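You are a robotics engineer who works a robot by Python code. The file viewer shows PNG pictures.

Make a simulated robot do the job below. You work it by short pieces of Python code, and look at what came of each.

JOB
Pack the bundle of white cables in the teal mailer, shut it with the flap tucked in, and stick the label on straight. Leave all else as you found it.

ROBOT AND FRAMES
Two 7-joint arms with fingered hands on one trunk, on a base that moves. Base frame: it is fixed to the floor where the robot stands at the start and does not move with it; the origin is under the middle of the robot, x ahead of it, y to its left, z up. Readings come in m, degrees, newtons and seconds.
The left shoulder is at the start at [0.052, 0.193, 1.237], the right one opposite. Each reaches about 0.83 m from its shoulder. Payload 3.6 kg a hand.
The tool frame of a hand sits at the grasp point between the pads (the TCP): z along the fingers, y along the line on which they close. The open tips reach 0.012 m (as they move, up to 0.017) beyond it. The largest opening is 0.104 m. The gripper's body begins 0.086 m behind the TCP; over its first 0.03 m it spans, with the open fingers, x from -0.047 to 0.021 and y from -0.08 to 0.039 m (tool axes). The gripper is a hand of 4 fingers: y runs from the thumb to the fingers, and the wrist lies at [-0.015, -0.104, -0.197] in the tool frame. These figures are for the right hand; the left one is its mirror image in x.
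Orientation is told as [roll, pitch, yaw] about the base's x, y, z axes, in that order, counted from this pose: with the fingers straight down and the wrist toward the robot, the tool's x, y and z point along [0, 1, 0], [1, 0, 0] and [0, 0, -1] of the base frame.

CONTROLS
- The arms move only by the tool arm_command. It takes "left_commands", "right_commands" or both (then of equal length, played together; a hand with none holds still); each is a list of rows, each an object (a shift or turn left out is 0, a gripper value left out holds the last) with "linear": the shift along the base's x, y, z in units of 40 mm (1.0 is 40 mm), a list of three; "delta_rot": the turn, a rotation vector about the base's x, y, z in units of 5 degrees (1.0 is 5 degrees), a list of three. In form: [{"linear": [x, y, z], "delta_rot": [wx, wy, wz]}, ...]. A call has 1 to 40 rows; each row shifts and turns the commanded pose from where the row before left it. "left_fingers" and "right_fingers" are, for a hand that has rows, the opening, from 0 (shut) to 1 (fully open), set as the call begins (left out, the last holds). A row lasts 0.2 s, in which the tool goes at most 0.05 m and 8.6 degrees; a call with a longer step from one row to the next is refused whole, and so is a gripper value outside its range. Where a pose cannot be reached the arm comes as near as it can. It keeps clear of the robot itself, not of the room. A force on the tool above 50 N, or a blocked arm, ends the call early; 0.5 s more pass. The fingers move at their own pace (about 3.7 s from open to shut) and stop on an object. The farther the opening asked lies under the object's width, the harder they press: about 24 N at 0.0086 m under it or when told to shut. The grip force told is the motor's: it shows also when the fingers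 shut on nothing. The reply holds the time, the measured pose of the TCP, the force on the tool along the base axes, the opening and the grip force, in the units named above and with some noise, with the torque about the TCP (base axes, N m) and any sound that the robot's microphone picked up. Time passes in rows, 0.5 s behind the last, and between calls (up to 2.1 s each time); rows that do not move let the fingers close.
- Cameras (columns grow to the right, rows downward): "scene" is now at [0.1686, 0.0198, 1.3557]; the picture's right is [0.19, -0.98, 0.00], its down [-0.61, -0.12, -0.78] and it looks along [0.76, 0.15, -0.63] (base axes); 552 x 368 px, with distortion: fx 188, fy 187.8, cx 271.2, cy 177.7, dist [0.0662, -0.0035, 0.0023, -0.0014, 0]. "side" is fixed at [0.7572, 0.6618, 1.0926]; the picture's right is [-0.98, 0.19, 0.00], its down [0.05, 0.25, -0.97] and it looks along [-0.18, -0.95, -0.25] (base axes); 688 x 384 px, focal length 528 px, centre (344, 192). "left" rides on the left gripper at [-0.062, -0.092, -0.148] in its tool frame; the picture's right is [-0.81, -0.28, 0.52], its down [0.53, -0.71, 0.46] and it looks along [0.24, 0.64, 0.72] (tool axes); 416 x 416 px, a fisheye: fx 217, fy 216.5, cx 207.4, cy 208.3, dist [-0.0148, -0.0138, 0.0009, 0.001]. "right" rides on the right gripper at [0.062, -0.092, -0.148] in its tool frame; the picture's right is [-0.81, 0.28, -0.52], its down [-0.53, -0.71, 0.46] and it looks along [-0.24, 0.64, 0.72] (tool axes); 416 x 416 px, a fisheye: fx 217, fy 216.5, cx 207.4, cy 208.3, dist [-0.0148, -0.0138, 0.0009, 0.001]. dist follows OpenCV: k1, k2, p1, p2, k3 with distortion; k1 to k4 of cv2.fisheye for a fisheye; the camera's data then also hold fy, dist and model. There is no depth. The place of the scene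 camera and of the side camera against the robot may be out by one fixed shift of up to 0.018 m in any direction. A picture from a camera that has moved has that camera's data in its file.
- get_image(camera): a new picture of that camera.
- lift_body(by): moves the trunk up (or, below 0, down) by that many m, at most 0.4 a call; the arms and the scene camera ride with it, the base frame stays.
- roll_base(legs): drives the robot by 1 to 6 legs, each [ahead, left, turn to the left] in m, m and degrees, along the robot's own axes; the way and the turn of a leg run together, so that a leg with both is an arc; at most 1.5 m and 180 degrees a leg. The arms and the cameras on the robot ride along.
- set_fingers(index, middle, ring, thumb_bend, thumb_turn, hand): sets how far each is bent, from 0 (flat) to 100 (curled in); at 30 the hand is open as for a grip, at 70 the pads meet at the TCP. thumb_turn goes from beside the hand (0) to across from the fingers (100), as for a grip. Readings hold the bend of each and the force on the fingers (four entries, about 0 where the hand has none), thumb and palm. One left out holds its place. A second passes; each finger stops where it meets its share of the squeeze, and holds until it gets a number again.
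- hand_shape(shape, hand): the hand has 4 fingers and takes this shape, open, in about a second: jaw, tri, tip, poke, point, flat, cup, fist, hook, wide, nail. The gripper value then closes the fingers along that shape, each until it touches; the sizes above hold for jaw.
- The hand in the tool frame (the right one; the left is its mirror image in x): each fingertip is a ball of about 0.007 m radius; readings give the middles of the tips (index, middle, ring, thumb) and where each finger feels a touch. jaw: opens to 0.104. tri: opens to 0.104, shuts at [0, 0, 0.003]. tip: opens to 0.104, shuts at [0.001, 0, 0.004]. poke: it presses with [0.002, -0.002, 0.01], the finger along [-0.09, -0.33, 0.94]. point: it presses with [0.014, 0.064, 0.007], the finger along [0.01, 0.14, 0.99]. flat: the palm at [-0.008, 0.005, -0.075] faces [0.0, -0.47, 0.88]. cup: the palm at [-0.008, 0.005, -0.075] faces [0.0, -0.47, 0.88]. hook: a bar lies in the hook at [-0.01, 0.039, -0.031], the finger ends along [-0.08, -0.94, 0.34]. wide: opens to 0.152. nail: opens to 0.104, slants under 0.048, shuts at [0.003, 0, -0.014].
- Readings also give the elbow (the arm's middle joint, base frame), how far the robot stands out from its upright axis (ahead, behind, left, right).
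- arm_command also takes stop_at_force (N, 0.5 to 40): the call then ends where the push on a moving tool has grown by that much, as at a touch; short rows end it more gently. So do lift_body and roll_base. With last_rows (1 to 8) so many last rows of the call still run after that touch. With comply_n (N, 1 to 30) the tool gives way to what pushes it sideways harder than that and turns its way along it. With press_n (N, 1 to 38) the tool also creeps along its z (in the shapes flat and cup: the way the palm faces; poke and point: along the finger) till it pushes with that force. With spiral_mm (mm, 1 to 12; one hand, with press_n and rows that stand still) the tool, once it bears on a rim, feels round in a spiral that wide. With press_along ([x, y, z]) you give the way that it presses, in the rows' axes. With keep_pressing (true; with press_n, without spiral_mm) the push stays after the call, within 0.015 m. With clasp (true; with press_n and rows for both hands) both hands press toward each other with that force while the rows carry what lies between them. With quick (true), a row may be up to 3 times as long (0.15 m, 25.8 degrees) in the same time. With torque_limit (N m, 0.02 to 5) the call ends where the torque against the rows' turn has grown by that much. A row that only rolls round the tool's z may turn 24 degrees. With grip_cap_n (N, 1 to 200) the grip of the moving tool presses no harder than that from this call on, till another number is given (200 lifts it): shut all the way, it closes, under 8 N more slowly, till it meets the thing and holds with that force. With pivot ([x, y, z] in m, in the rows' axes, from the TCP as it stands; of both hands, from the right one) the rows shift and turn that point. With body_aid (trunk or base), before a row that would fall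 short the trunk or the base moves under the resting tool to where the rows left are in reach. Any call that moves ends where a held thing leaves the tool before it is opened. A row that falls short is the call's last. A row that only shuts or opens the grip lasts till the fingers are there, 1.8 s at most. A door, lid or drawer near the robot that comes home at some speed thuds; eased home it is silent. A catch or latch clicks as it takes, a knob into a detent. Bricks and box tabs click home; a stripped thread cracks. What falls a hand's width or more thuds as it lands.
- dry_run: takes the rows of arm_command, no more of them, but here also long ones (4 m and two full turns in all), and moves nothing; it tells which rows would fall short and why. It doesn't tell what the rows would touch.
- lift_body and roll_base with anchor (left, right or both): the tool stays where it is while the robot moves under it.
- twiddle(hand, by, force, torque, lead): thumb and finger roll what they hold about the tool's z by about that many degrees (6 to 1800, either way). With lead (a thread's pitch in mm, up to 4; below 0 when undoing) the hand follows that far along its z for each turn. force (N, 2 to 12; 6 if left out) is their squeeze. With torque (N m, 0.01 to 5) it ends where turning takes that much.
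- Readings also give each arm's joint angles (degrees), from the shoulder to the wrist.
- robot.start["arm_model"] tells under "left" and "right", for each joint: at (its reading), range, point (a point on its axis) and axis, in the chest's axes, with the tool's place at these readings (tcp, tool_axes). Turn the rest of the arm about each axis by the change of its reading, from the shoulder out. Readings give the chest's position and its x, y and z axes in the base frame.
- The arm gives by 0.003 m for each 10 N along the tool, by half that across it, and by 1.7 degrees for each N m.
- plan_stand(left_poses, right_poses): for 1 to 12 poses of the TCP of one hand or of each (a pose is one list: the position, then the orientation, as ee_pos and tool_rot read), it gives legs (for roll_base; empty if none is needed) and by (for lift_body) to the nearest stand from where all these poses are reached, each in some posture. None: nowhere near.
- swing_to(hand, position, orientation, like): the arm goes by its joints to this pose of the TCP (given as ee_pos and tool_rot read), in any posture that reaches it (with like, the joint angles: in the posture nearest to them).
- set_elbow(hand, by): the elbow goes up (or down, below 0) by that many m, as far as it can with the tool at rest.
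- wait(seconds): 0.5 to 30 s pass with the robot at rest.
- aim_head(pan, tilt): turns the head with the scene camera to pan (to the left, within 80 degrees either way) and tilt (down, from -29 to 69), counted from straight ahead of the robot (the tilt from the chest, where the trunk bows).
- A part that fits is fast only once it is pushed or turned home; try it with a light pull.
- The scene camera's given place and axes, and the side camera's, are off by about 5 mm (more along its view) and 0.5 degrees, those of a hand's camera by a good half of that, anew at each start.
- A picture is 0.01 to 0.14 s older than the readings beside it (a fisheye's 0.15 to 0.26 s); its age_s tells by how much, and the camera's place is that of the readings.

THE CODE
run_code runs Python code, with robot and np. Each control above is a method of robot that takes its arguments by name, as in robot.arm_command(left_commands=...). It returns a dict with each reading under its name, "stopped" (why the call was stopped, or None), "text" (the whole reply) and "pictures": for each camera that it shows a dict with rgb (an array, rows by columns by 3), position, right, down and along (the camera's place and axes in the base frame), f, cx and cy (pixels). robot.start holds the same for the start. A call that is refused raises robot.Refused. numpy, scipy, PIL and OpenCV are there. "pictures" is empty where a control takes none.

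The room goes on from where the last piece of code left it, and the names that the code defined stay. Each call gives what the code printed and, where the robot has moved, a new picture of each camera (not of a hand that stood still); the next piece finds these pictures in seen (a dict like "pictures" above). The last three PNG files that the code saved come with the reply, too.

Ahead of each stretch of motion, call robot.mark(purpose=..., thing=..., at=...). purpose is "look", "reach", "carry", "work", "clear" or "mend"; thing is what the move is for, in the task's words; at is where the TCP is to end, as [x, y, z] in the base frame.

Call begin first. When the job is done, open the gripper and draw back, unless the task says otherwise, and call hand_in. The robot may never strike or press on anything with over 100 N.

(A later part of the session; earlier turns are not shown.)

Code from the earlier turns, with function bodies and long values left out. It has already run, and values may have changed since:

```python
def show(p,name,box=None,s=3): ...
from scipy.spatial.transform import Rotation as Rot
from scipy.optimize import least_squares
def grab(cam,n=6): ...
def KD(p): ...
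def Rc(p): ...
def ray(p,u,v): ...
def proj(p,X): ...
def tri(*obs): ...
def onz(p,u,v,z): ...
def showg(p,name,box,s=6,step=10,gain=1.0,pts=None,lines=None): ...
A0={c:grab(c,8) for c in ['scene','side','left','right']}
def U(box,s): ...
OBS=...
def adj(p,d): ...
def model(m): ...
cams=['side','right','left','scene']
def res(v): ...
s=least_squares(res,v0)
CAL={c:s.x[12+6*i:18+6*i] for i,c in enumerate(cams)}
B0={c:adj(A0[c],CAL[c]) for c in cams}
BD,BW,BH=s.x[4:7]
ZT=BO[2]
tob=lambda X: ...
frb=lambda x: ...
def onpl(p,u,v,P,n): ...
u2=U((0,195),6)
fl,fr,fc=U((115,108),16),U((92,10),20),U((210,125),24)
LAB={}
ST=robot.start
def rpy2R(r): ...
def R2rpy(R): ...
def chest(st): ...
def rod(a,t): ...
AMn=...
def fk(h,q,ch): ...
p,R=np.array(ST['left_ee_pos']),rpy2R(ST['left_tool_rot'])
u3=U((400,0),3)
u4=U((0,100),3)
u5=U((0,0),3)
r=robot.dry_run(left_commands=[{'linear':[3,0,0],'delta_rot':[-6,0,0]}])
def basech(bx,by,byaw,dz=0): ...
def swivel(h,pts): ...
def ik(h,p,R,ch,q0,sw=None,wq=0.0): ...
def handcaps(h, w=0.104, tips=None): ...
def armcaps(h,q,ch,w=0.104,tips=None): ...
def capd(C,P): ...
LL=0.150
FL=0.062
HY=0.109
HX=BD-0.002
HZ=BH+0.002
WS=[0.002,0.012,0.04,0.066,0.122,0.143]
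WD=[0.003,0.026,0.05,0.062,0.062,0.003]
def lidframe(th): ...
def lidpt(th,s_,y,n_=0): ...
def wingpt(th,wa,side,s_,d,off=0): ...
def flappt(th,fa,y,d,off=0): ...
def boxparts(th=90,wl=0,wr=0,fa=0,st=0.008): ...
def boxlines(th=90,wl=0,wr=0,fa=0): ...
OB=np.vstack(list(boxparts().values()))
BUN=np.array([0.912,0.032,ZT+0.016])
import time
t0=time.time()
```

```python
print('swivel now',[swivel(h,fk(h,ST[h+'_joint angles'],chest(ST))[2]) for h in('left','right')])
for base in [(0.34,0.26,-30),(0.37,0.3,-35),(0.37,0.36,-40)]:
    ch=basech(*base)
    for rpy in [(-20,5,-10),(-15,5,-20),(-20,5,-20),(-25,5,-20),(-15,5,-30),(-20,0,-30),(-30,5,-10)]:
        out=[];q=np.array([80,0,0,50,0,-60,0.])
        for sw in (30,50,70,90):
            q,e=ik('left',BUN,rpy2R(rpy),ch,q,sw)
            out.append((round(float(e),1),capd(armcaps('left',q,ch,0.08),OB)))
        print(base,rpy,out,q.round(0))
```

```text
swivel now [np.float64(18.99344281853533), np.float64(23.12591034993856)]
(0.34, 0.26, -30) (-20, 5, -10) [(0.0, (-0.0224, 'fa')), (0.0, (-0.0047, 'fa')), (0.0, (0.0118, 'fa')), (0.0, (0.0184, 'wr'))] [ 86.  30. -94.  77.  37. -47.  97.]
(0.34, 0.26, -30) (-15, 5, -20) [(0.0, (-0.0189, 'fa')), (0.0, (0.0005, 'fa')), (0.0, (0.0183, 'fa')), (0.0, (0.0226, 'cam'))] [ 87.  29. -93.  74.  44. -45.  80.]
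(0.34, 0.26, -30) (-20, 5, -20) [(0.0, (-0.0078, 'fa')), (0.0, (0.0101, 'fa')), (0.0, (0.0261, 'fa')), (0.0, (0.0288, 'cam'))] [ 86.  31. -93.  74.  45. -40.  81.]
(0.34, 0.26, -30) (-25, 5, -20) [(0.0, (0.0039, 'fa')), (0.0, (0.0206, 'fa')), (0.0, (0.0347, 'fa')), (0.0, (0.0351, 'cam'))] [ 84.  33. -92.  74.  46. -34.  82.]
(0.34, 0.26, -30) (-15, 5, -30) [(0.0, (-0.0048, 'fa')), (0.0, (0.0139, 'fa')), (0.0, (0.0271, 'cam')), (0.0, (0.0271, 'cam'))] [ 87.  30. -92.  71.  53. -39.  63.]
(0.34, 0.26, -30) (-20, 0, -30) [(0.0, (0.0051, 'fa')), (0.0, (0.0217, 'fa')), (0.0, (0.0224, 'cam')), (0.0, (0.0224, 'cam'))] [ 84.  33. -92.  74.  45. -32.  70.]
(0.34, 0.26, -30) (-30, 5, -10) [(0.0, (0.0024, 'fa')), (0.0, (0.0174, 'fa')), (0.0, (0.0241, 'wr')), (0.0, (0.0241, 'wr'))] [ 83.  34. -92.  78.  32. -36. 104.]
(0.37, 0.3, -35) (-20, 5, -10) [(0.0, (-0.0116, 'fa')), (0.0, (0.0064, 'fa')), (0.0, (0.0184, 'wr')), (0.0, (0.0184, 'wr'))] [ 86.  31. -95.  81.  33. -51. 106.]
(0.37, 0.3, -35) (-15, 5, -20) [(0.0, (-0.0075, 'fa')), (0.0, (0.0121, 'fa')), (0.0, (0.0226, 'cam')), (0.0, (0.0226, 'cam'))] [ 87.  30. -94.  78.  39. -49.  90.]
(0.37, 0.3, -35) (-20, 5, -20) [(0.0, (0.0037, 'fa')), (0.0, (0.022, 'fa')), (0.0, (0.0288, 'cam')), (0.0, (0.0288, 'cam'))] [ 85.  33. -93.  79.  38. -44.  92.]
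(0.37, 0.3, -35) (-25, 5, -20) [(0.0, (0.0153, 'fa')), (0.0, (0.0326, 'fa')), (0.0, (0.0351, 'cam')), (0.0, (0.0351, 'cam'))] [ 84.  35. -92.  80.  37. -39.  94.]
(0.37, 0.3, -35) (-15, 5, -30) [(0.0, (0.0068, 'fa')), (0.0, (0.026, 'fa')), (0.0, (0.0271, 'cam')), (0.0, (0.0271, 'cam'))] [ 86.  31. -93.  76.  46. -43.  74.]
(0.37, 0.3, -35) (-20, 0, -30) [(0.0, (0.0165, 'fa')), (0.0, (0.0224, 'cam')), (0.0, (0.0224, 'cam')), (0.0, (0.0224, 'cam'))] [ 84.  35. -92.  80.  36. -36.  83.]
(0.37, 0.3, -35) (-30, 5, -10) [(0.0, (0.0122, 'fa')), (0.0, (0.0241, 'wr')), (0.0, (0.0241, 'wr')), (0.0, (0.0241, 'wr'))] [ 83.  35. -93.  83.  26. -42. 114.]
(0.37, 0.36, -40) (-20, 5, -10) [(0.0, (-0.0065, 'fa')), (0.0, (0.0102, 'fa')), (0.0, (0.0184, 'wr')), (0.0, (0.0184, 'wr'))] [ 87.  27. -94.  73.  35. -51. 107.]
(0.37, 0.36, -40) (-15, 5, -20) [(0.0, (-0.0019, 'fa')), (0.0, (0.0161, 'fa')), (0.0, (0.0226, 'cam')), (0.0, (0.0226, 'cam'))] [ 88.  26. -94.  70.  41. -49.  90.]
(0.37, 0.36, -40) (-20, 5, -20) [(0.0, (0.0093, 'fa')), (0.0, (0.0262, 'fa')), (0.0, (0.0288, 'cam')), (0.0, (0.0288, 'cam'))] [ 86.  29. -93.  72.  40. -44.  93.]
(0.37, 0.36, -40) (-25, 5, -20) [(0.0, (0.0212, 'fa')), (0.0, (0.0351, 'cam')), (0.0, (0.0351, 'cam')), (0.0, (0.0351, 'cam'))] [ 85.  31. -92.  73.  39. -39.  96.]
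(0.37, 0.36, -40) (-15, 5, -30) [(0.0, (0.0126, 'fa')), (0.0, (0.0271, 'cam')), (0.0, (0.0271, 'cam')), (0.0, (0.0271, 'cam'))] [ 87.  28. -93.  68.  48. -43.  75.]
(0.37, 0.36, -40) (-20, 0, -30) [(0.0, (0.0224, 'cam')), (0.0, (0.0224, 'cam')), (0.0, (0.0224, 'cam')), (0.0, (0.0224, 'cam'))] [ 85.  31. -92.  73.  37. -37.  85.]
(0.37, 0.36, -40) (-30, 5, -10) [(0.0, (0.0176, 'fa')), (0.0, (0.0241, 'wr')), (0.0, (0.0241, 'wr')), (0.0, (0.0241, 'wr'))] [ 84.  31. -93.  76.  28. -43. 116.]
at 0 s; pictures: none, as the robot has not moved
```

```python
def Vm(t):
    if abs(t)<1e-6: return np.eye(2)
    return np.array([[np.sin(t)/t,-(1-np.cos(t))/t],[(1-np.cos(t))/t,np.sin(t)/t]])
def R2(t): return np.array([[np.cos(t),-np.sin(t)],[np.sin(t),np.cos(t)]])
def leg(cur,goal):
    t=np.radians(goal[2]-cur[2]);d=R2(-np.radians(cur[2]))@(np.array(goal[:2])-cur[:2]);v=np.linalg.solve(Vm(t),d);return [float(v[0]),float(v[1]),float(np.degrees(t))]
lg=leg([0,0,0],[0.37,0.33,-38]);print(lg)
mn=9
for u in np.linspace(0,1,11):
    xy=Vm(np.radians(lg[2]*u))@(np.array(lg[:2])*u);ch=basech(xy[0],xy[1],lg[2]*u)
    c=[capd(armcaps(h,ST[h+'_joint angles'],ch),OB) for h in('left','right')];mn=min(mn,c[0][0],c[1][0])
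print(mn,c)
if mn>0.03:
    robot.mark(purpose='reach',thing='bundle of white cables',at=[0.912,0.033,0.82])
    S=robot.roll_base(legs=[lg]);print(S['text'])
```

```text
[0.24690479107332755, 0.44051066967793867, -38.0]
0.0553 [(0.0993, 'cam'), (0.074, 'ft')]
time_s: 8.6
left_ee_pos: [0.9212, 0.2124, 0.9567]
left_tool_rot: [0.0, 0.0, -36.3]
left_contact_force: [0.2, 1.6, -0.8]
left_ft_torque: [-0.02, 0.0, 0.01]
left_width: 0.1037
left_gripper_force: 0.2
left_shape: jaw
left_bend: [30.0, 30.0, 30.0, 30.0, 97.0]
left_finger forces: [0.0, 0.0, 0.1, 0.1, 0.0, 0.1]
left_fingertips: [[-0.0068, 0.0583, 0.003], [0.0107, 0.0591, 0.0042], [0.0279, 0.0597, 0.0], [0.0005, -0.059, 0.0025]]
left_joint angles: [43.8, 19.9, -0.5, 112.4, 19.3, -96.5, 8.0]
left_elbow: [0.6845, 0.4482, 0.9768]
right_ee_pos: [0.5717, -0.0396, 0.9535]
right_tool_rot: [0.1, 0.1, -36.3]
right_contact_force: [0.8, -0.2, -0.8]
right_ft_torque: [0.02, 0.05, 0.01]
right_width: 0.1036
right_gripper_force: 0.1
right_shape: jaw
right_bend: [30.0, 30.0, 30.0, 30.0, 97.0]
right_finger forces: [0.1, 0.1, 0.0, 0.1, 0.0, 0.0]
right_fingertips: [[0.0059, 0.058, 0.0025], [-0.0111, 0.0592, 0.0046], [-0.0273, 0.0586, -0.0004], [0.0004, -0.0592, 0.0015]]
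right_joint angles: [28.9, 20.4, -15.4, 142.2, 9.8, -107.8, 26.7]
right_elbow: [0.2682, 0.0139, 0.9507]
trunk travel left (down, up): [-0.464, 0.072]
robot x, y, heading: [0.3527, 0.3202, -36.2]
stands out: [0.598, 0.26, 0.361, 0.36]
chest position: [0.378, 0.2998, 1.2437]
chest axes: [[0.7496, -0.5534, -0.3632], [0.5939, 0.8045, 0.0], [0.2922, -0.2157, 0.9317]]
head pan, tilt: [11.1, 38.8]
stops so far: 1
stopped in leg 1: the robot was blocked (the scanner: something stands in the base's way); the commanded pose is now the measured one
at 9 s; pictures: scene, right, left, side
```

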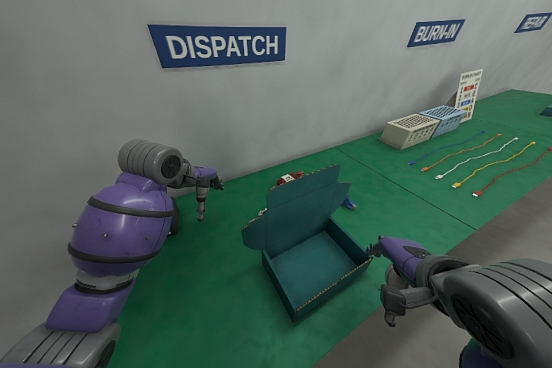

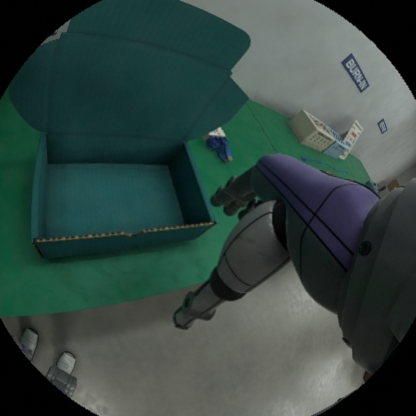

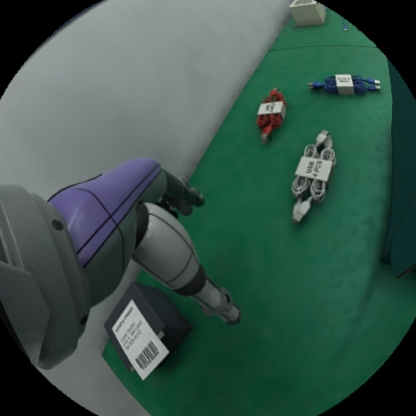

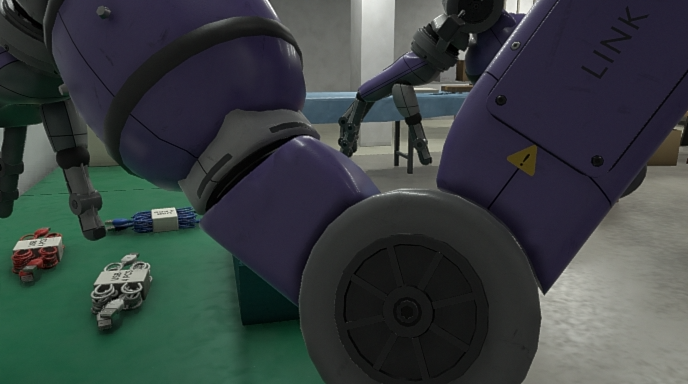

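```python
A1={c:grab(c,8) for c in cams};S1=S
B1={c:adj(A1[c],CAL[c]) for c in cams}
showg(B1['left'],'a.png',(270,120,360,230),10,gain=1.3,pts=[BUN+[0,0,.012]])
showg(B1['left'],'b.png',(95,275,205,390),10,gain=1.5,pts=list(LAB.values()))
showg(B1['right'],'c.png',(0,0,270,270),4,gain=1.7,lines=boxlines())
```

```text
at 9 s; pictures: a.png, b.png, c.png
```

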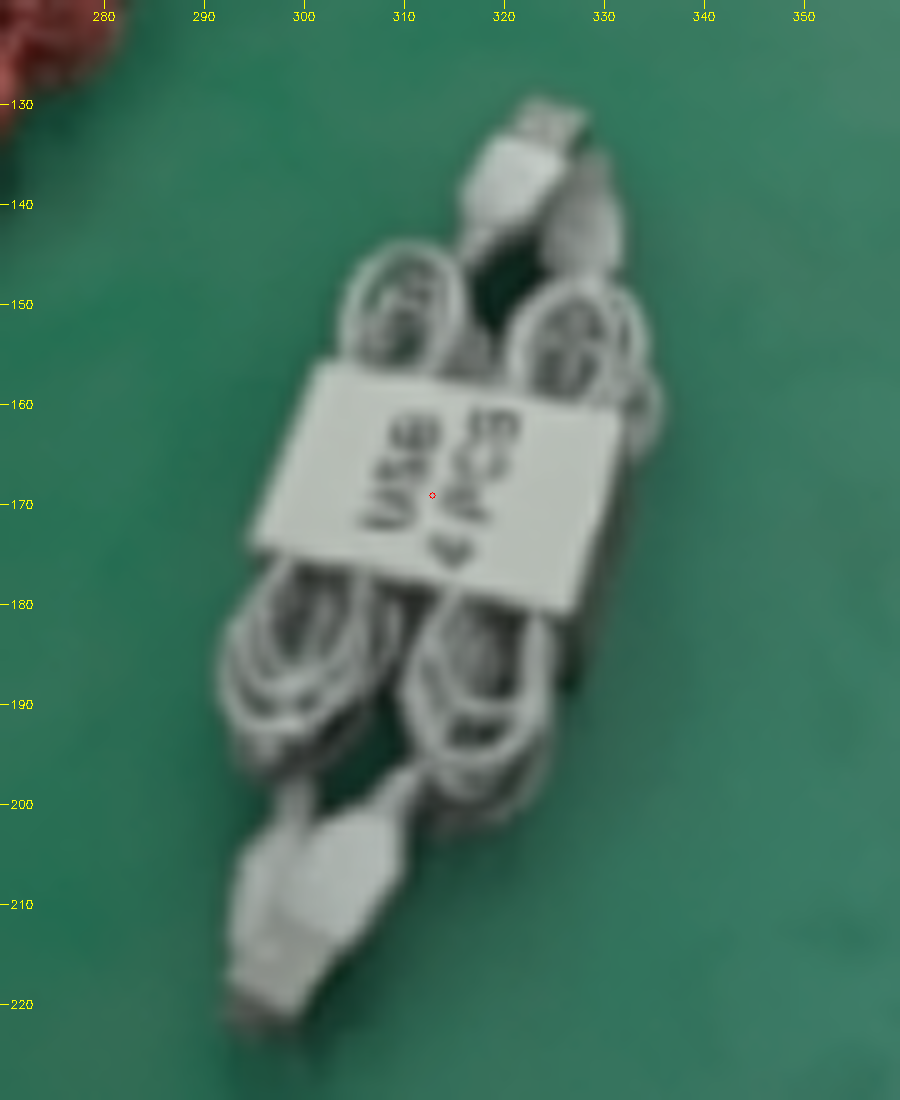

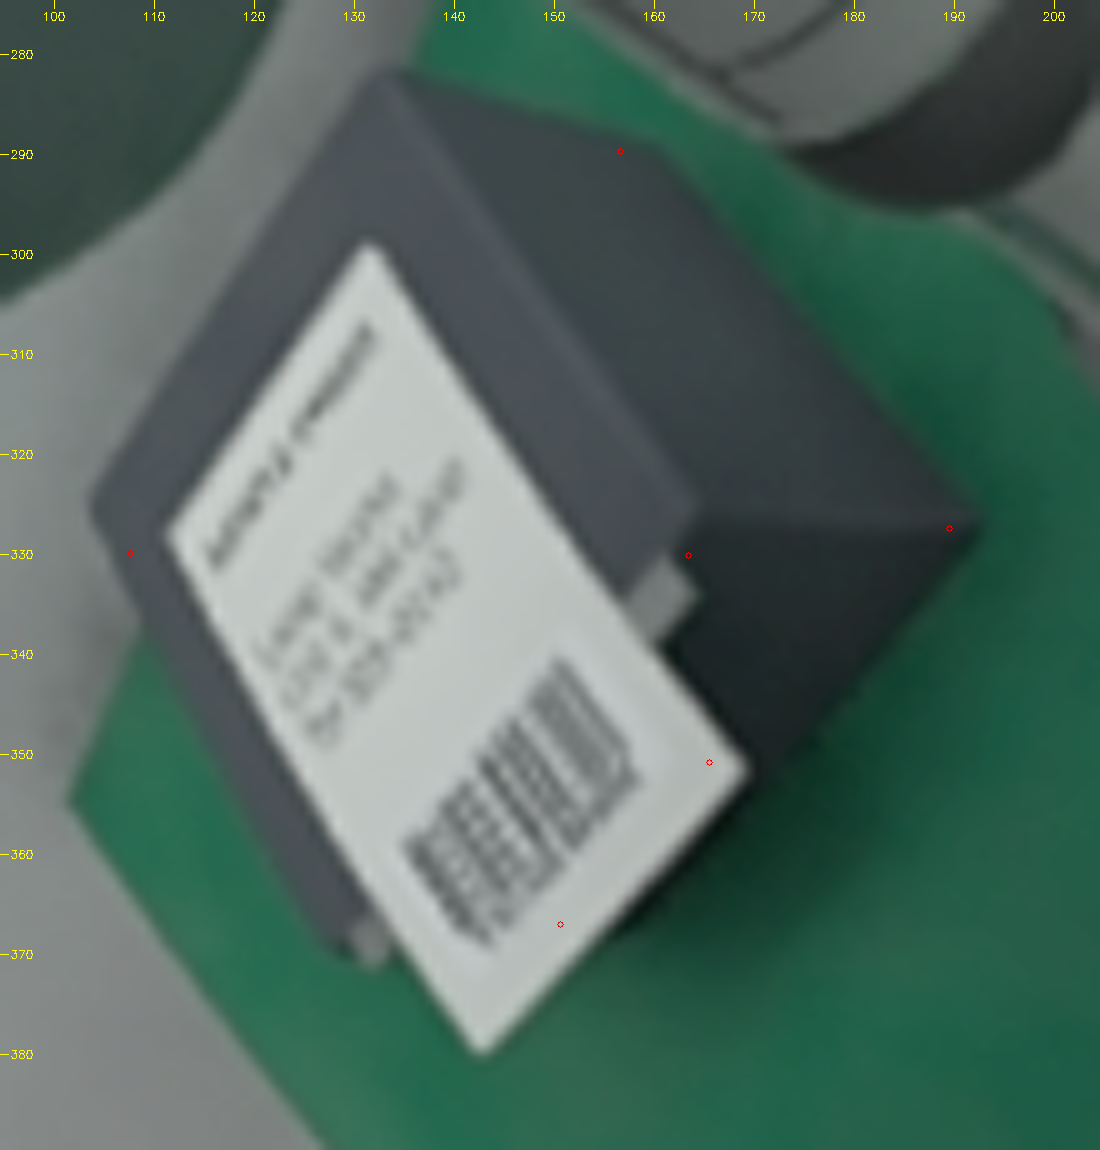

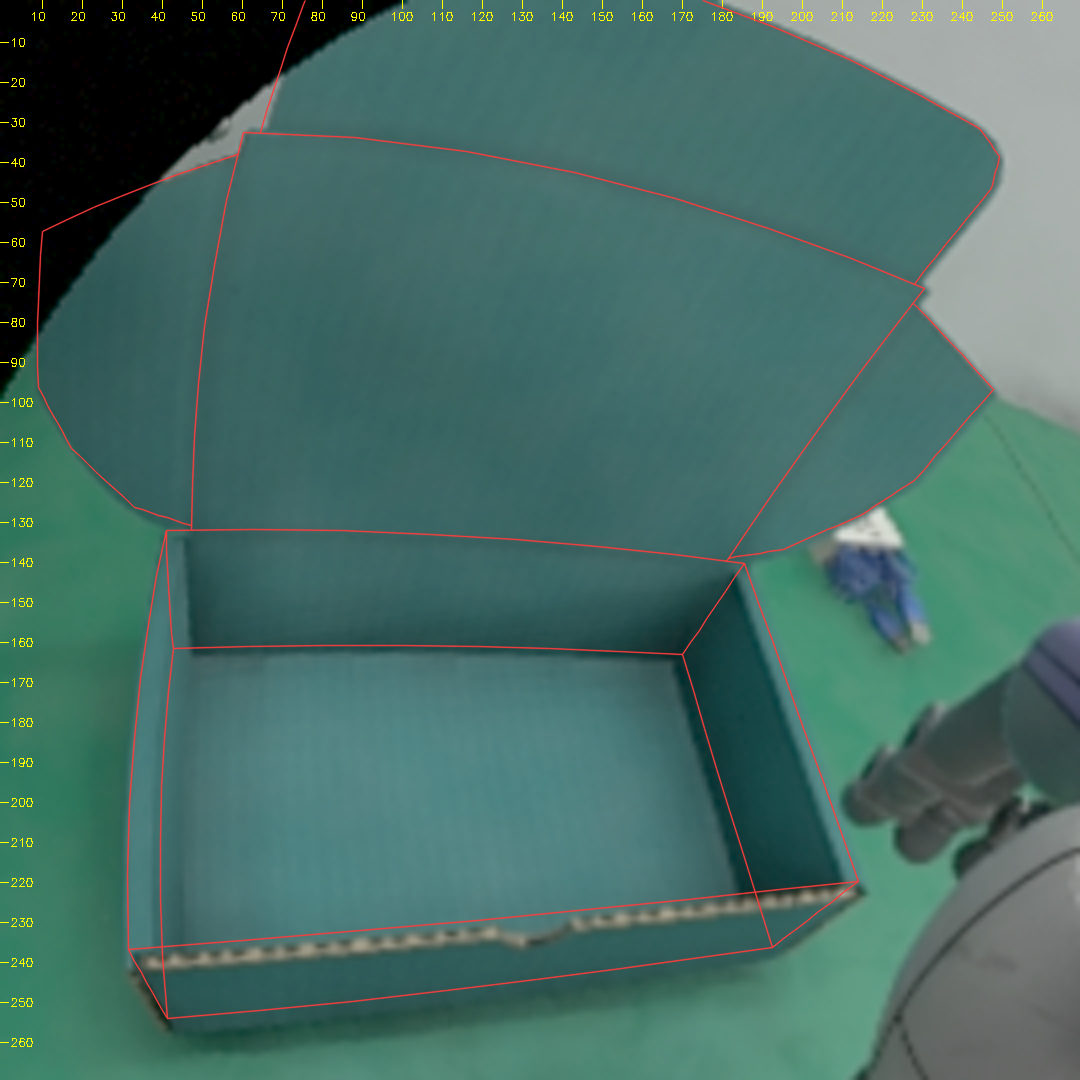

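```python
ua,ub,uc1=U((270,120),10),U((95,275),10),U((0,0),4)
VIEWS=[(A0[c],c,dict(OBS[c])) for c in cams]
VIEWS[0][2].update(b1=u2(860,520),b2=u2(562,542),b3=u2(607,460),b4=u2(893,444))
VIEWS[1][2].update(NL=fr(205,225),NR=fr(465,368),FR=fr(890,318),k1=fr(530,708))
VIEWS[2][2].update(NL=fl(203,812),NR=fl(535,565),FR=fl(553,232),FL=fl(252,460),k1=fl(868,640),k2=fl(848,350))
VIEWS[3][2].update(NL=fc(178,485),NR=fc(530,550),FR=fc(785,290),FL=fc(455,238),k1=fc(725,775))
VIEWS.append((A1['right'],'right',dict(FLT=uc1(128,970),FRT=uc1(866,893),FLB=uc1(168,1033),FRB=uc1(775,948),BLT=uc1(168,530),WR=uc1(994,389),CL=uc1(243,130),CR=uc1(930,289))))
VIEWS.append((A1['left'],'left',dict(b1=ua(572,618),b2=ua(246,545),b3=ua(318,358),b4=ua(627,412),NL=ub(483,1060),NR=ub(752,770),FR=ub(368,238),FL=ub(164,535),k1=ub(988,522),k2=ub(660,145))))
FP=dict(b1=[.884,.056,.829],b2=[.938,.056,.829],b3=[.939,.016,.829],b4=[.884,.018,.829],NL=LAB['NL'],NR=LAB['NR'],FR=LAB['FR'],FL=LAB['FL'],k1=LAB['blkFRB'],k2=LAB['blkBRB']);fn=list(FP)
def res2(v,pr=False):
    M=model(v[:12]);M.update({n:v[36+3*i:39+3*i] for i,n in enumerate(fn)});r=[]
    for p,c,ob in VIEWS:
        i=cams.index(c);q=adj(p,v[12+6*i:18+6*i]);e=proj(q,[M[n] for n in ob])-np.array(list(ob.values()));r+=list(e.ravel()/0.6)
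        if pr:print(c,{n:tuple(np.round(x,1).tolist()) for n,x in zip(ob,e)})
    for i,c in enumerate(cams):
        d=v[12+6*i:18+6*i];big=c in('side','scene');r+=list(d[:3]/(0.009 if big else 0.002))+list(d[3:]/np.radians(0.4 if big else 0.22))
    r+=[(M['k1'][2]-v[2])/.001,(M['k2'][2]-v[2])/.001]
    return np.array(r)
s2=least_squares(res2,np.r_[s.x,np.ravel([FP[n] for n in fn])],loss='soft_l1');res2(s2.x,1);print(s2.cost,s2.x[:12],np.degrees(s2.x[[3,7]]))
print(s2.x[12:36].reshape(4,6));FP={n:s2.x[36+3*i:39+3*i] for i,n in enumerate(fn)};print(FP)
```

```text
side {'FLT': (-0.2, 0.5), 'FLB': (0.3, -1.0), 'BLB': (-0.6, -0.1), 'BLT': (0.5, 0.4), 'FRT': (-0.0, -0.1), 'b1': (0.2, 0.0), 'b2': (-0.1, -0.0), 'b3': (0.1, 0.0), 'b4': (-0.2, -0.0)}
right {'FLT': (0.2, -0.8), 'FLB': (-0.1, 0.4), 'FRT': (0.3, -0.0), 'FRB': (-0.6, 1.0), 'BLT': (0.0, -1.7), 'BRT': (0.0, 0.4), 'WL': (-0.4, -0.1), 'WR': (0.1, -0.4), 'CL': (0.1, -1.0), 'CR': (0.5, -0.2), 'NL': (-0.2, 0.6), 'NR': (-0.2, -0.3), 'FR': (0.3, 0.2), 'k1': (-0.1, -0.2)}
left {'FLT': (0.2, 0.6), 'FLB': (0.5, 0.1), 'FRT': (-0.1, -0.3), 'FRB': (-0.6, 0.9), 'BLT': (0.4, -0.6), 'BLB': (-0.3, -0.2), 'WL': (-0.0, -0.0), 'WR': (-0.3, -0.1), 'CL': (-0.4, -0.0), 'CR': (-0.1, 0.1), 'NL': (0.2, -0.2), 'NR': (-0.3, 0.2), 'FR': (-0.2, -0.1), 'FL': (0.8, -0.1), 'k1': (0.2, -0.2), 'k2': (0.5, 0.1)}
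scene {'FLT': (-0.2, -0.0), 'FLB': (0.1, 0.2), 'FRT': (0.0, 0.3), 'FRB': (-0.4, 0.3), 'BLT': (-0.2, -1.3), 'BRT': (0.0, -0.3), 'WL': (0.0, 0.4), 'WR': (-0.2, -0.1), 'CL': (0.6, -0.2), 'CR': (0.2, -0.1), 'NL': (0.6, -0.0), 'NR': (0.0, 0.1), 'FR': (-0.5, 0.2), 'FL': (0.1, 0.2), 'k1': (0.2, -0.1)}
right {'FLT': (0.2, -1.6), 'FRT': (-0.0, -0.5), 'FLB': (0.1, -0.4), 'FRB': (0.6, 2.2), 'BLT': (-0.6, 0.4), 'WR': (0.0, 0.6), 'CL': (0.1, 0.3), 'CR': (-0.4, 0.5)}
left {'b1': (-0.2, -0.0), 'b2': (0.2, 0.0), 'b3': (-0.1, -0.0), 'b4': (0.2, 0.0), 'NL': (-0.2, 0.3), 'NR': (0.1, -0.3), 'FR': (0.1, -0.0), 'FL': (-0.4, 0.2), 'k1': (-0.0, 0.1), 'k2': (-0.2, 0.1)}
31.166268909701202 [ 0.6211 -0.0026  0.8041  0.0639  0.1553  0.2428  0.0678 -0.0034  0.1687  0.1212  0.1113  0.1491] [ 3.6624 -0.1961]
[[-0.0007  0.0048  0.0074 -0.0037  0.0032  0.0013]
 [-0.0001 -0.0002  0.0015 -0.0019 -0.0013 -0.0021]
 [-0.0011  0.001  -0.0048  0.0033 -0.0001 -0.0016]
 [ 0.0034  0.0019  0.0146  0.002  -0.0065 -0.0034]]
{'b1': array([0.8812, 0.0481, 0.8289]), 'b2': array([0.9361, 0.0482, 0.829 ]), 'b3': array([0.9368, 0.0094, 0.8298]), 'b4': array([0.8819, 0.0075, 0.8283]), 'NL': array([0.9609, 0.4411, 0.8748]), 'NR': array([0.9517, 0.3639, 0.8728]), 'FR': array([1.0629, 0.3466, 0.8779]), 'FL': array([1.076 , 0.4255, 0.8762]), 'k1': array([0.981 , 0.3385, 0.8039]), 'k2': array([1.0852, 0.3243, 0.8042])}
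at 9 s; pictures: none, as the robot has not moved
```

```python
CAL={c:s2.x[12+6*i:18+6*i] for i,c in enumerate(cams)}
BO=np.array(s2.x[:3]);BY=s2.x[3];BD,BW,BH=s2.x[4:7];RB=Rot.from_euler('z',BY).as_matrix();ZT=BO[2];HX=BD-.002;HZ=BH+.0005;LL=.149;HY=.108
OB=np.vstack(list(boxparts().values()))
G=np.array([0.909,0.030,ZT+0.0195]);ch=chest(S);qc=np.array(S['left_joint angles'])
for rpy in [(-22,1,-20),(-22,1,-25),(-26,1,-22),(-22,2,-28)]:
    R=rpy2R(rpy);out=[]
    for sw in (35,50,65,80):
        q,e=ik('left',G,R,ch,np.array([70,20,-50,70,30,-50,60.]),sw);out.append((round(float(e),1),capd(armcaps('left',q,ch,0.08),OB)))
    print(rpy,out,q.round(0));print((np.array([[-0.006,.037,.004],[0.011,.037,.004],[0.028,.038,0],[0,-.038,.003]])@R.T+G-[0,0,ZT]).ravel())
RG=rpy2R((-23,1,-24));PRE=G-RG[:,2]*0.06
qp,e=ik('left',PRE,RG,ch,np.array([70,20,-50,70,30,-50,60.]),68);print(PRE,qp,e)
for u in np.linspace(0,1,11):
    q=qc+(qp-qc)*u;p,R,pts=fk('left',q,ch);print(p,R2rpy(R).round(0),capd(armcaps('left',q,ch),OB))
```

```text
(-22, 1, -20) [(0.0, (0.0101, 'fa')), (0.0, (0.0206, 'cam')), (0.0, (0.0206, 'cam')), (0.0, (0.0206, 'cam'))] [ 78.  32. -81.  77.  31. -45.  88.]
[0.9413 0.0107 0.0174 0.9466 0.0256 0.011  0.9534 0.0415 0.0083 0.8729 0.042  0.0174]
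(-22, 1, -25) [(0.0, (0.0177, 'fa')), (0.0, (0.0247, 'cam')), (0.0, (0.0247, 'cam')), (0.0, (0.0247, 'cam'))] [ 78.  33. -80.  76.  36. -41.  79.]
[0.9395 0.008  0.0174 0.9461 0.0223 0.011  0.9542 0.0375 0.0083 0.874  0.0451 0.0174]
(-26, 1, -22) [(0.0, (0.0231, 'fa')), (0.0, (0.0276, 'cam')), (0.0, (0.0276, 'cam')), (0.0, (0.0276, 'cam'))] [ 77.  34. -80.  77.  34. -39.  85.]
[0.9406 0.0095 0.0179 0.9462 0.0237 0.0104 0.9535 0.0392 0.0066 0.8732 0.043  0.0175]
(-22, 2, -28) [(0.0, (0.0224, 'fa')), (0.0, (0.0304, 'cam')), (0.0, (0.0304, 'cam')), (0.0, (0.0304, 'cam'))] [ 78.  32. -80.  74.  42. -40.  72.]
[0.9383 0.0064 0.0167 0.9455 0.0205 0.0104 0.9544 0.0353 0.0077 0.8749 0.0469 0.018 ]
[0.9194 0.051  0.8788] [ 71.7139  36.7688 -62.387   85.2578  37.7749 -51.8492  69.2961] 2.229366755024119e-12
[0.9215 0.2128 0.9565] [ -0.   0. -36.] (0.0954, 'cam')
[0.9218 0.1776 0.9594] [ -2.  -2. -37.] (0.0721, 'cam')
[0.9196 0.1458 0.9597] [ -5.  -3. -37.] (0.0517, 'cam')
[0.9158 0.1181 0.957 ] [ -7.  -4. -37.] (0.035, 'cam')
[0.9115 0.0946 0.9516] [ -9.  -5. -36.] (0.0231, 'cam')
[0.9077 0.0757 0.9435] [-12.  -5. -35.] (0.0159, 'cam')
[0.905  0.0615 0.9331] [-14.  -4. -34.] (0.0119, 'cam')
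[0.9044 0.0519 0.9208] [-17.  -3. -32.] (0.0103, 'cam')
[0.9064 0.0471 0.9073] [-19.  -2. -30.] (0.015, 'cam')
[0.9113 0.0468 0.8931] [-21.  -1. -27.] (0.0245, 'cam')
[0.9194 0.051  0.8788] [-23.   1. -24.] (0.0372, 'cam')
at 9 s; pictures: none, as the robot has not moved
```

```python
RG=rpy2R((-24,1.5,-24));PRE=np.array([0.935,0.085,0.895])
qp,e=ik('left',PRE,RG,ch,qp,68);print(qp,e)
cl=[capd(armcaps('left',qc+(qp-qc)*u,ch),OB) for u in np.linspace(0,1,11)];print(cl)
def brief(S,hs=('left','right')):
    print('t',S['time_s'],'stopped',S['stopped'],'base',S['robot x, y, heading'])
    for h in hs:
        print(h,'p',S[h+'_ee_pos'],'r',S[h+'_tool_rot'],'F',S[h+'_contact_force'],'w',S[h+'_width'],'g',S[h+'_gripper_force'],'ff',S[h+'_finger forces'],'q',S[h+'_joint angles'],'sw',round(swivel(h,fk(h,S[h+'_joint angles'],chest(S))[2])))
    known=set(ST.keys())
    for l in S['text'].split('\n'):
        if l.split(':')[0] not in known: print('  >',l)
if min(cl)[0]>0.028:
    S=robot.swing_to(hand='left',position=PRE.tolist(),orientation=[-24,1.5,-24],like=qp.tolist());brief(S)
```

```text
[ 69.4624  42.0747 -57.4263  88.5563  42.8489 -52.0727  64.2693] 5.1033044505056045e-12
[(0.0954, 'cam'), (0.0767, 'cam'), (0.0606, 'cam'), (0.0475, 'cam'), (0.0378, 'cam'), (0.0319, 'cam'), (0.0291, 'cam'), (0.0293, 'cam'), (0.0341, 'cam'), (0.0443, 'cam'), (0.0591, 'cam')]
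t 10.6 stopped None base [0.3527, 0.3202, -36.2]
left p [0.9359, 0.0853, 0.8947] r [-24.0, 1.3, -24.1] F [0.2, -0.3, -0.4] w 0.1037 g 0.0 ff [0.0, 0.0, 0.0, 0.1, 0.0, 0.1] q [67.7, 41.3, -54.7, 88.4, 42.3, -52.8, 62.5] sw 66
right p [0.5717, -0.0396, 0.9533] r [0.1, 0.1, -36.3] F [0.1, -0.6, 0.0] w 0.1036 g 0.1 ff [0.0, 0.0, 0.1, 0.1, 0.0, 0.0] q [28.8, 20.4, -15.4, 142.2, 9.7, -107.7, 26.7] sw 23
  > stops so far: 1
at 11 s; pictures: scene, left, side
```

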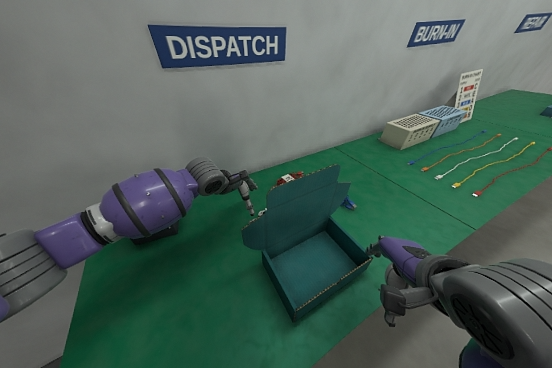

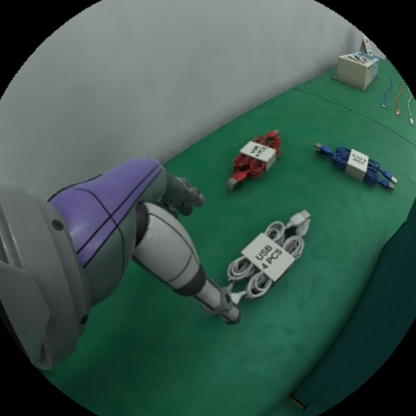

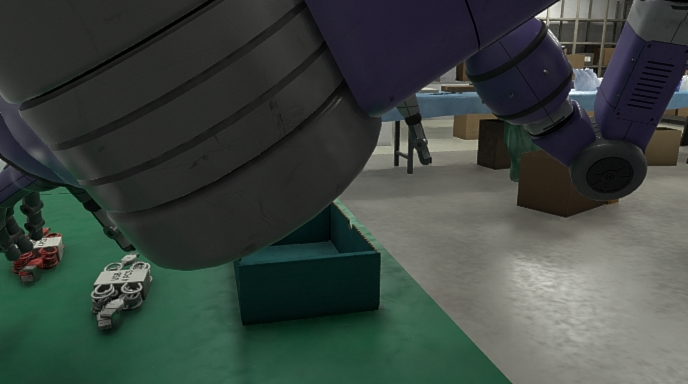

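```python
from scipy.spatial.transform import Slerp
print(S['left_elbow'])
def pose(S,h): return np.array(S[h+'_ee_pos']),rpy2R(S[h+'_tool_rot'])
CMD={'left':(PRE.copy(),RG.copy()),'right':pose(S,'right')}
def seg(a,b,n):
    rv=Rot.from_matrix(b[1]@a[1].T).as_rotvec()
    return [(a[0]+(np.array(b[0])-a[0])*u,Rot.from_rotvec(rv*u).as_matrix()@a[1]) for u in np.arange(1,n+1)/n]
def path(h,wps):
    a=CMD[h];out=[]
    for p,R,n in wps:
        b=(np.array(p,float) if p is not None else a[0],a[1] if R is None else R);out+=seg(a,b,n);a=b
    return out
def rows(h,P):
    a=CMD[h];out=[]
    for b in P:
        out.append({'linear':((b[0]-a[0])/0.04).tolist(),'delta_rot':(np.degrees(Rot.from_matrix(b[1]@a[1].T).as_rotvec())/5).tolist()});a=b
    return out
def go(left=None,right=None,dry=False,quiet=False,**kw):
    global S
    a={h+'_commands':rows(h,P) for h,P in(('left',left),('right',right)) if P is not None}
    if dry:
        r=robot.dry_run(**a);print(r['text'].split('\nleft fingertips')[0].split('\nright fingertips')[0]);return r
    S=robot.arm_command(**a,**kw)
    for h,P in(('left',left),('right',right)):
        if P is not None: CMD[h]=pose(S,h) if (S['stopped'] or 'press_n' in kw or 'comply_n' in kw) else P[-1]
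    if not quiet: brief(S,[h for h,P in(('left',left),('right',right)) if P is not None])
    return S
pl=adj(seen['left'],CAL['left']);print('band pred',proj(pl,[FP[k] for k in('b1','b2','b3','b4')]).round(0).tolist())
robot.mark(purpose='reach',thing='bundle of white cables',at=G.tolist())
go(left=path('left',[(G-RG[:,2]*0.04,RG,3),(G,RG,4)]),left_fingers=0.85)
```

```text
[0.774, 0.4816, 1.0788]
band pred [[274.0, 281.0], [240.0, 251.0], [261.0, 230.0], [296.0, 257.0]]
t 12.4 stopped None base [0.3527, 0.3202, -36.2]
left p [0.9073, 0.0307, 0.8241] r [-24.0, 1.3, -24.2] F [-0.3, 0.6, -0.5] w 0.09 g 0.0 ff [0.0, 0.0, 0.0, 0.1, 0.1, 0.0] q [64.6, 28.9, -56.9, 75.9, 32.1, -46.8, 65.1] sw 60
  > left joints allow a turn about the tool's z of: [30.0, -80.0]
  > stops so far: 1
at 12 s; pictures: scene, left, side
```

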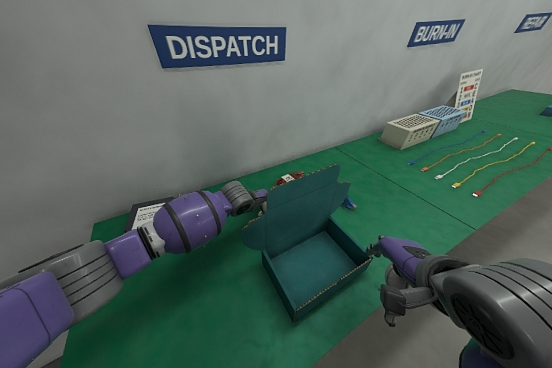

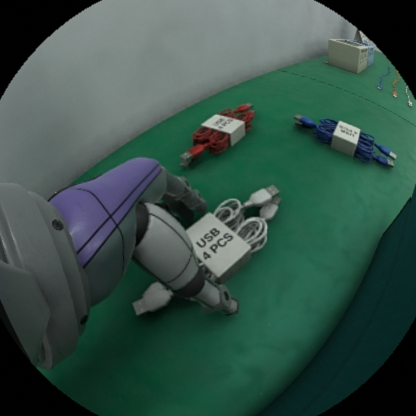

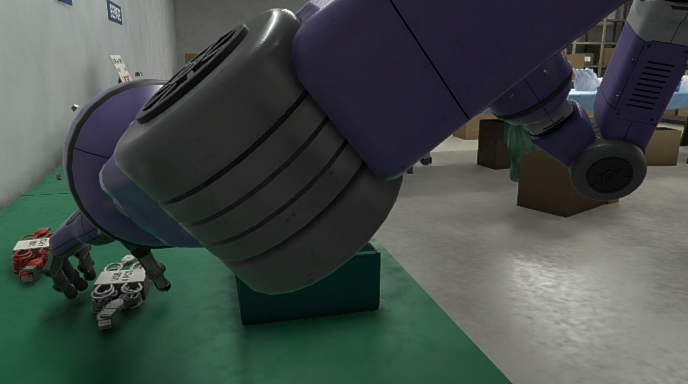

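```python
A2={c:grab(c,4) for c in ('left','side')};S2=S
go(left=path('left',[(None,None,3)]),left_fingers=0.3,grip_cap_n=10)
print(S['left_fingertips'],S['left_bend'])
```

```text
t 13.9 stopped None base [0.3527, 0.3202, -36.2]
left p [0.9078, 0.0303, 0.8245] r [-24.0, 1.2, -24.1] F [-0.6, -0.8, 0.0] w 0.0545 g 10.2 ff [6.0, 2.9, 0.1, 0.1, 8.5, 0.0] q [64.7, 28.8, -56.9, 75.9, 32.1, -46.8, 65.0] sw 60
  > left_mean force: [0.21, -0.12, 0.01]
  > left_touch: [[-0.0066, 0.0322, 0.0041], [0.009, 0.0271, 0.0055], -, [0.0018, -0.03, 0.0028]]
  > right_mean force: [0.01, 0.0, 0.01]
  > left joints allow a turn about the tool's z of: [30.0, -80.0]
  > stops so far: 1
[[-0.0059, 0.0365, 0.004], [0.0113, 0.0322, 0.0037], [0.0271, 0.029, 0.0002], [0.0001, -0.0352, 0.0034]] [47.0, 51.0, 53.0, 49.0, 100.0]
at 14 s; pictures: scene, left, side
```

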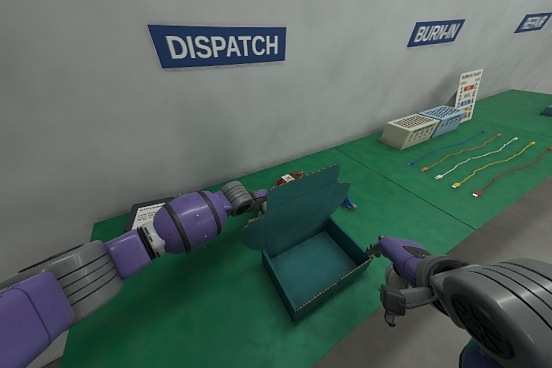

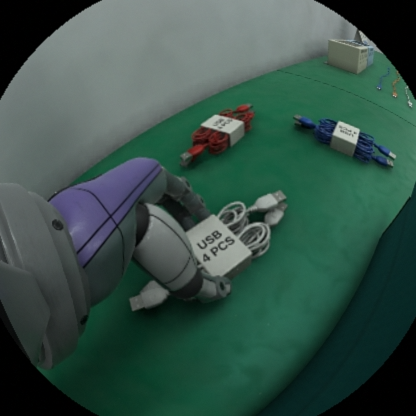

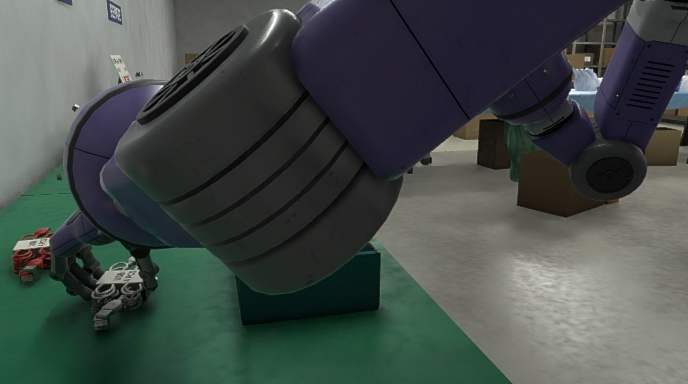

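```python
BC=frb([0.078,0,0.023]);print(BC)
robot.mark(purpose='carry',thing='bundle of white cables',at=BC.tolist())
P=path('left',[(G+[0.003,0.006,0.025],RG,2),([0.92,0.075,0.89],RG,2),([0.92,0.2,0.925],RG,3),([0.895,0.29,0.925],RG,3)])
r=go(left=P,dry=True)
if 'every row is in reach' in r['text']: go(left=P)
```

```text
[0.699  0.0024 0.8271]
every row is in reach
t 16.4 stopped None base [0.3526, 0.3202, -36.2]
left p [0.8955, 0.2894, 0.9256] r [-23.9, 1.6, -24.1] F [-0.2, -0.6, -1.2] w 0.0536 g 10.7 ff [6.2, 2.7, 0.0, 0.0, 8.8, 0.0] q [48.2, 83.2, -49.1, 117.2, 53.9, -34.5, 67.1] sw 98
  > left_touch: [[-0.0067, 0.0314, 0.005], [0.0098, 0.0271, 0.0045], -, [0.0027, -0.0307, 0.0025]]
  > left joints allow a turn about the tool's z of: [10.0, -130.0]
  > stops so far: 1
at 16 s; pictures: scene, left, side
```

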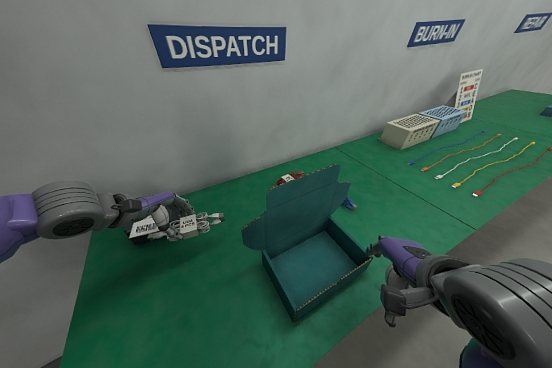

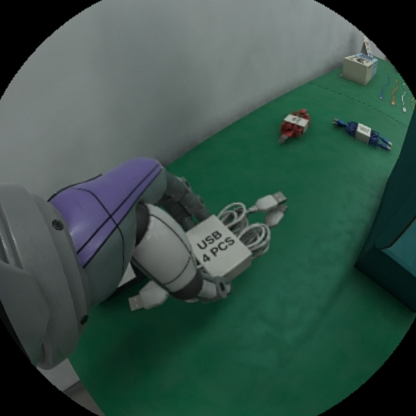

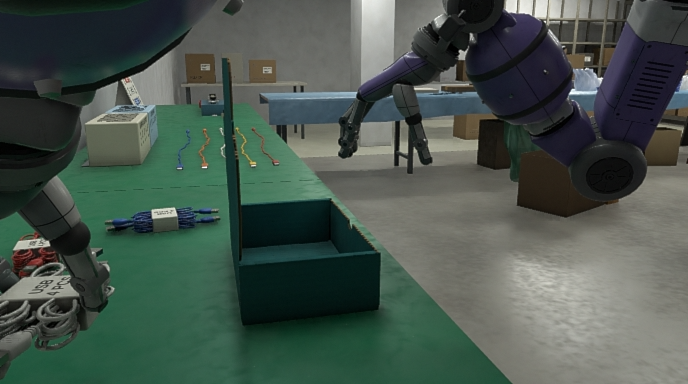

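```python
def look(cs=('scene','side','left','right'),n=5): return {c:adj(grab(c,n),CAL[c]) for c in cs}
B=look(('left','scene'));S3=S
p,R=pose(S,'left');dz=0.829-0.8245
showg(B['left'],'a.png',(115,170,305,325),6,gain=1.3);B3=B
cur=np.array(S['robot x, y, heading']);lg=leg(cur,[0.17,-0.031,3.66]);print(lg)
def movech(S,lg,u):
    cur=np.array(S['robot x, y, heading']);c,C=chest(S);t=np.radians(lg[2]*u);xy=cur[:2]+R2(np.radians(cur[2]))@Vm(t)@(np.array(lg[:2])*u)
    Rz=Rot.from_euler('z',t).as_matrix();return Rz@(c-np.r_[cur[:2],0])+np.r_[xy,0],Rz@C
ax=R.T@np.array([0.12,0.99,0]);mn=9
for u in np.linspace(0,1,11):
    c2=movech(S,lg,u);pp,RR,_=fk('left',S['left_joint angles'],c2)
    c=[capd(armcaps(h,S[h+'_joint angles'],c2),OB) for h in('left','right')]+[capd([(pp+RR@ax*.075,pp-RR@ax*.075,.03,'bun')],OB)];mn=min(mn,min(c)[0]);print(pp,c)
if mn>0.04:
    S=robot.roll_base(legs=[lg]);brief(S);CMD={h:pose(S,h) for h in('left','right')}
```

```text
[-0.07846642089315688, -0.3962354021899935, 39.86]
[0.8966 0.2899 0.9262] [(0.1501, 'tt'), (0.0682, 'ft'), (0.1009, 'bun')]
[0.8686 0.2994 0.9262] [(0.1431, 'tt'), (0.0683, 'ft'), (0.0831, 'bun')]
[0.84   0.307  0.9262] [(0.1398, 'tt'), (0.0685, 'ft'), (0.0668, 'bun')]
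[0.811  0.3126 0.9262] [(0.1405, 'tt'), (0.0687, 'ft'), (0.0531, 'bun')]
[0.7817 0.3161 0.9262] [(0.1387, 'ft'), (0.0689, 'ft'), (0.0434, 'bun')]
[0.7522 0.3176 0.9262] [(0.1312, 'ft'), (0.069, 'ft'), (0.0396, 'bun')]
[0.7226 0.317  0.9262] [(0.1277, 'ft'), (0.069, 'ft'), (0.0426, 'bun')]
[0.6932 0.3144 0.9262] [(0.1284, 'ft'), (0.069, 'ft'), (0.0517, 'bun')]
[0.664  0.3097 0.9262] [(0.1332, 'ft'), (0.07, 'ft'), (0.065, 'bun')]
[0.6352 0.303  0.9262] [(0.1417, 'ft'), (0.0718, 'ft'), (0.0811, 'bun')]
[0.607  0.2944 0.9262] [(0.1533, 'ft'), (0.0746, 'ft'), (0.0934, 'bun')]
at 16 s; pictures: a.png
```

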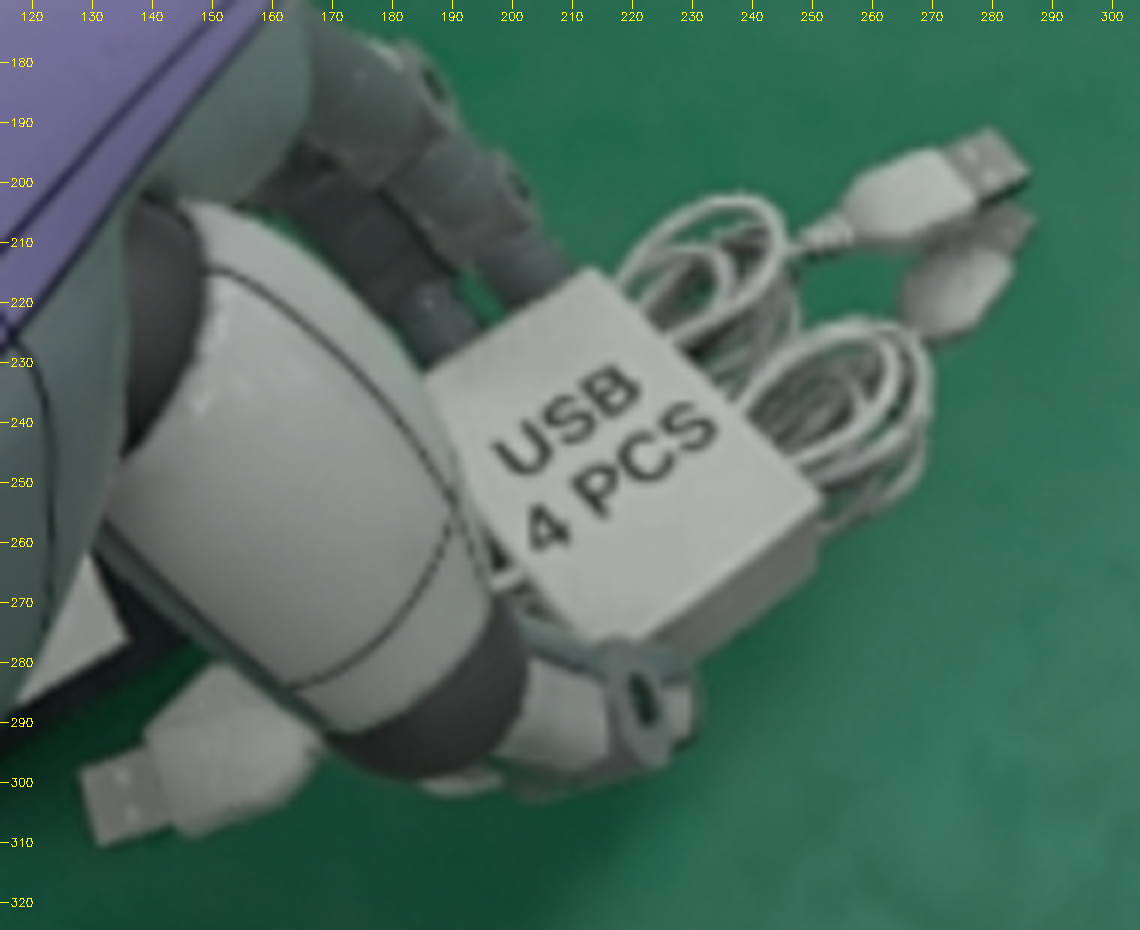

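```python
f=U((115,170),6);p,R=pose(S3,'left');z=p[2]+dz
pts=[onz(B3['left'],*f(*q),z) for q in[(590,264),(823,497),(630,648),(428,373)]]+[onz(B3['left'],*f(*q),z-0.004) for q in[(88,808),(1012,148)]]
for q in pts:print(q-p)
print(np.linalg.norm(pts[0]-pts[1]),np.degrees(np.arctan2(*(pts[0]-pts[1])[[1,0]])),np.linalg.norm(pts[4]-pts[5]),(pts[4]+pts[5])/2-p)
S=robot.roll_base(legs=[lg]);brief(S);CMD={h:pose(S,h) for h in('left','right')}
```

```text
[ 0.0214 -0.023   0.0045]
[-0.0318 -0.0189  0.0045]
[-0.0294  0.0146  0.0045]
[0.0238 0.0075 0.0045]
[0.0031 0.0873 0.0005]
[-0.0102 -0.0905  0.0005]
0.05334797670063817 -4.330452721371974 0.1782728860854135 [-0.0035 -0.0016  0.0005]
t 20.3 stopped None base [0.1633, -0.0333, 3.1]
left p [0.6033, 0.2914, 0.9249] r [-23.9, 1.6, 15.5] F [0.4, 0.8, -0.6] w 0.0536 g 10.1 ff [6.0, 2.6, 0.0, 0.0, 8.8, 0.0] q [48.2, 83.1, -49.2, 117.1, 54.0, -34.6, 67.0] sw 98
right p [0.5618, -0.1692, 0.9526] r [0.1, 0.0, 3.2] F [0.1, 0.2, -0.5] w 0.1036 g 0.1 ff [0.0, 0.0, 0.0, 0.0, 0.1, 0.0] q [29.0, 20.3, -15.4, 142.2, 9.8, -107.9, 26.7] sw 23
  > left_touch: [[-0.007, 0.0318, 0.0047], [0.0097, 0.0268, 0.0047], -, [0.002, -0.0303, 0.0025]]
  > stops so far: 1
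at 20 s; pictures: scene, right, left, side
```

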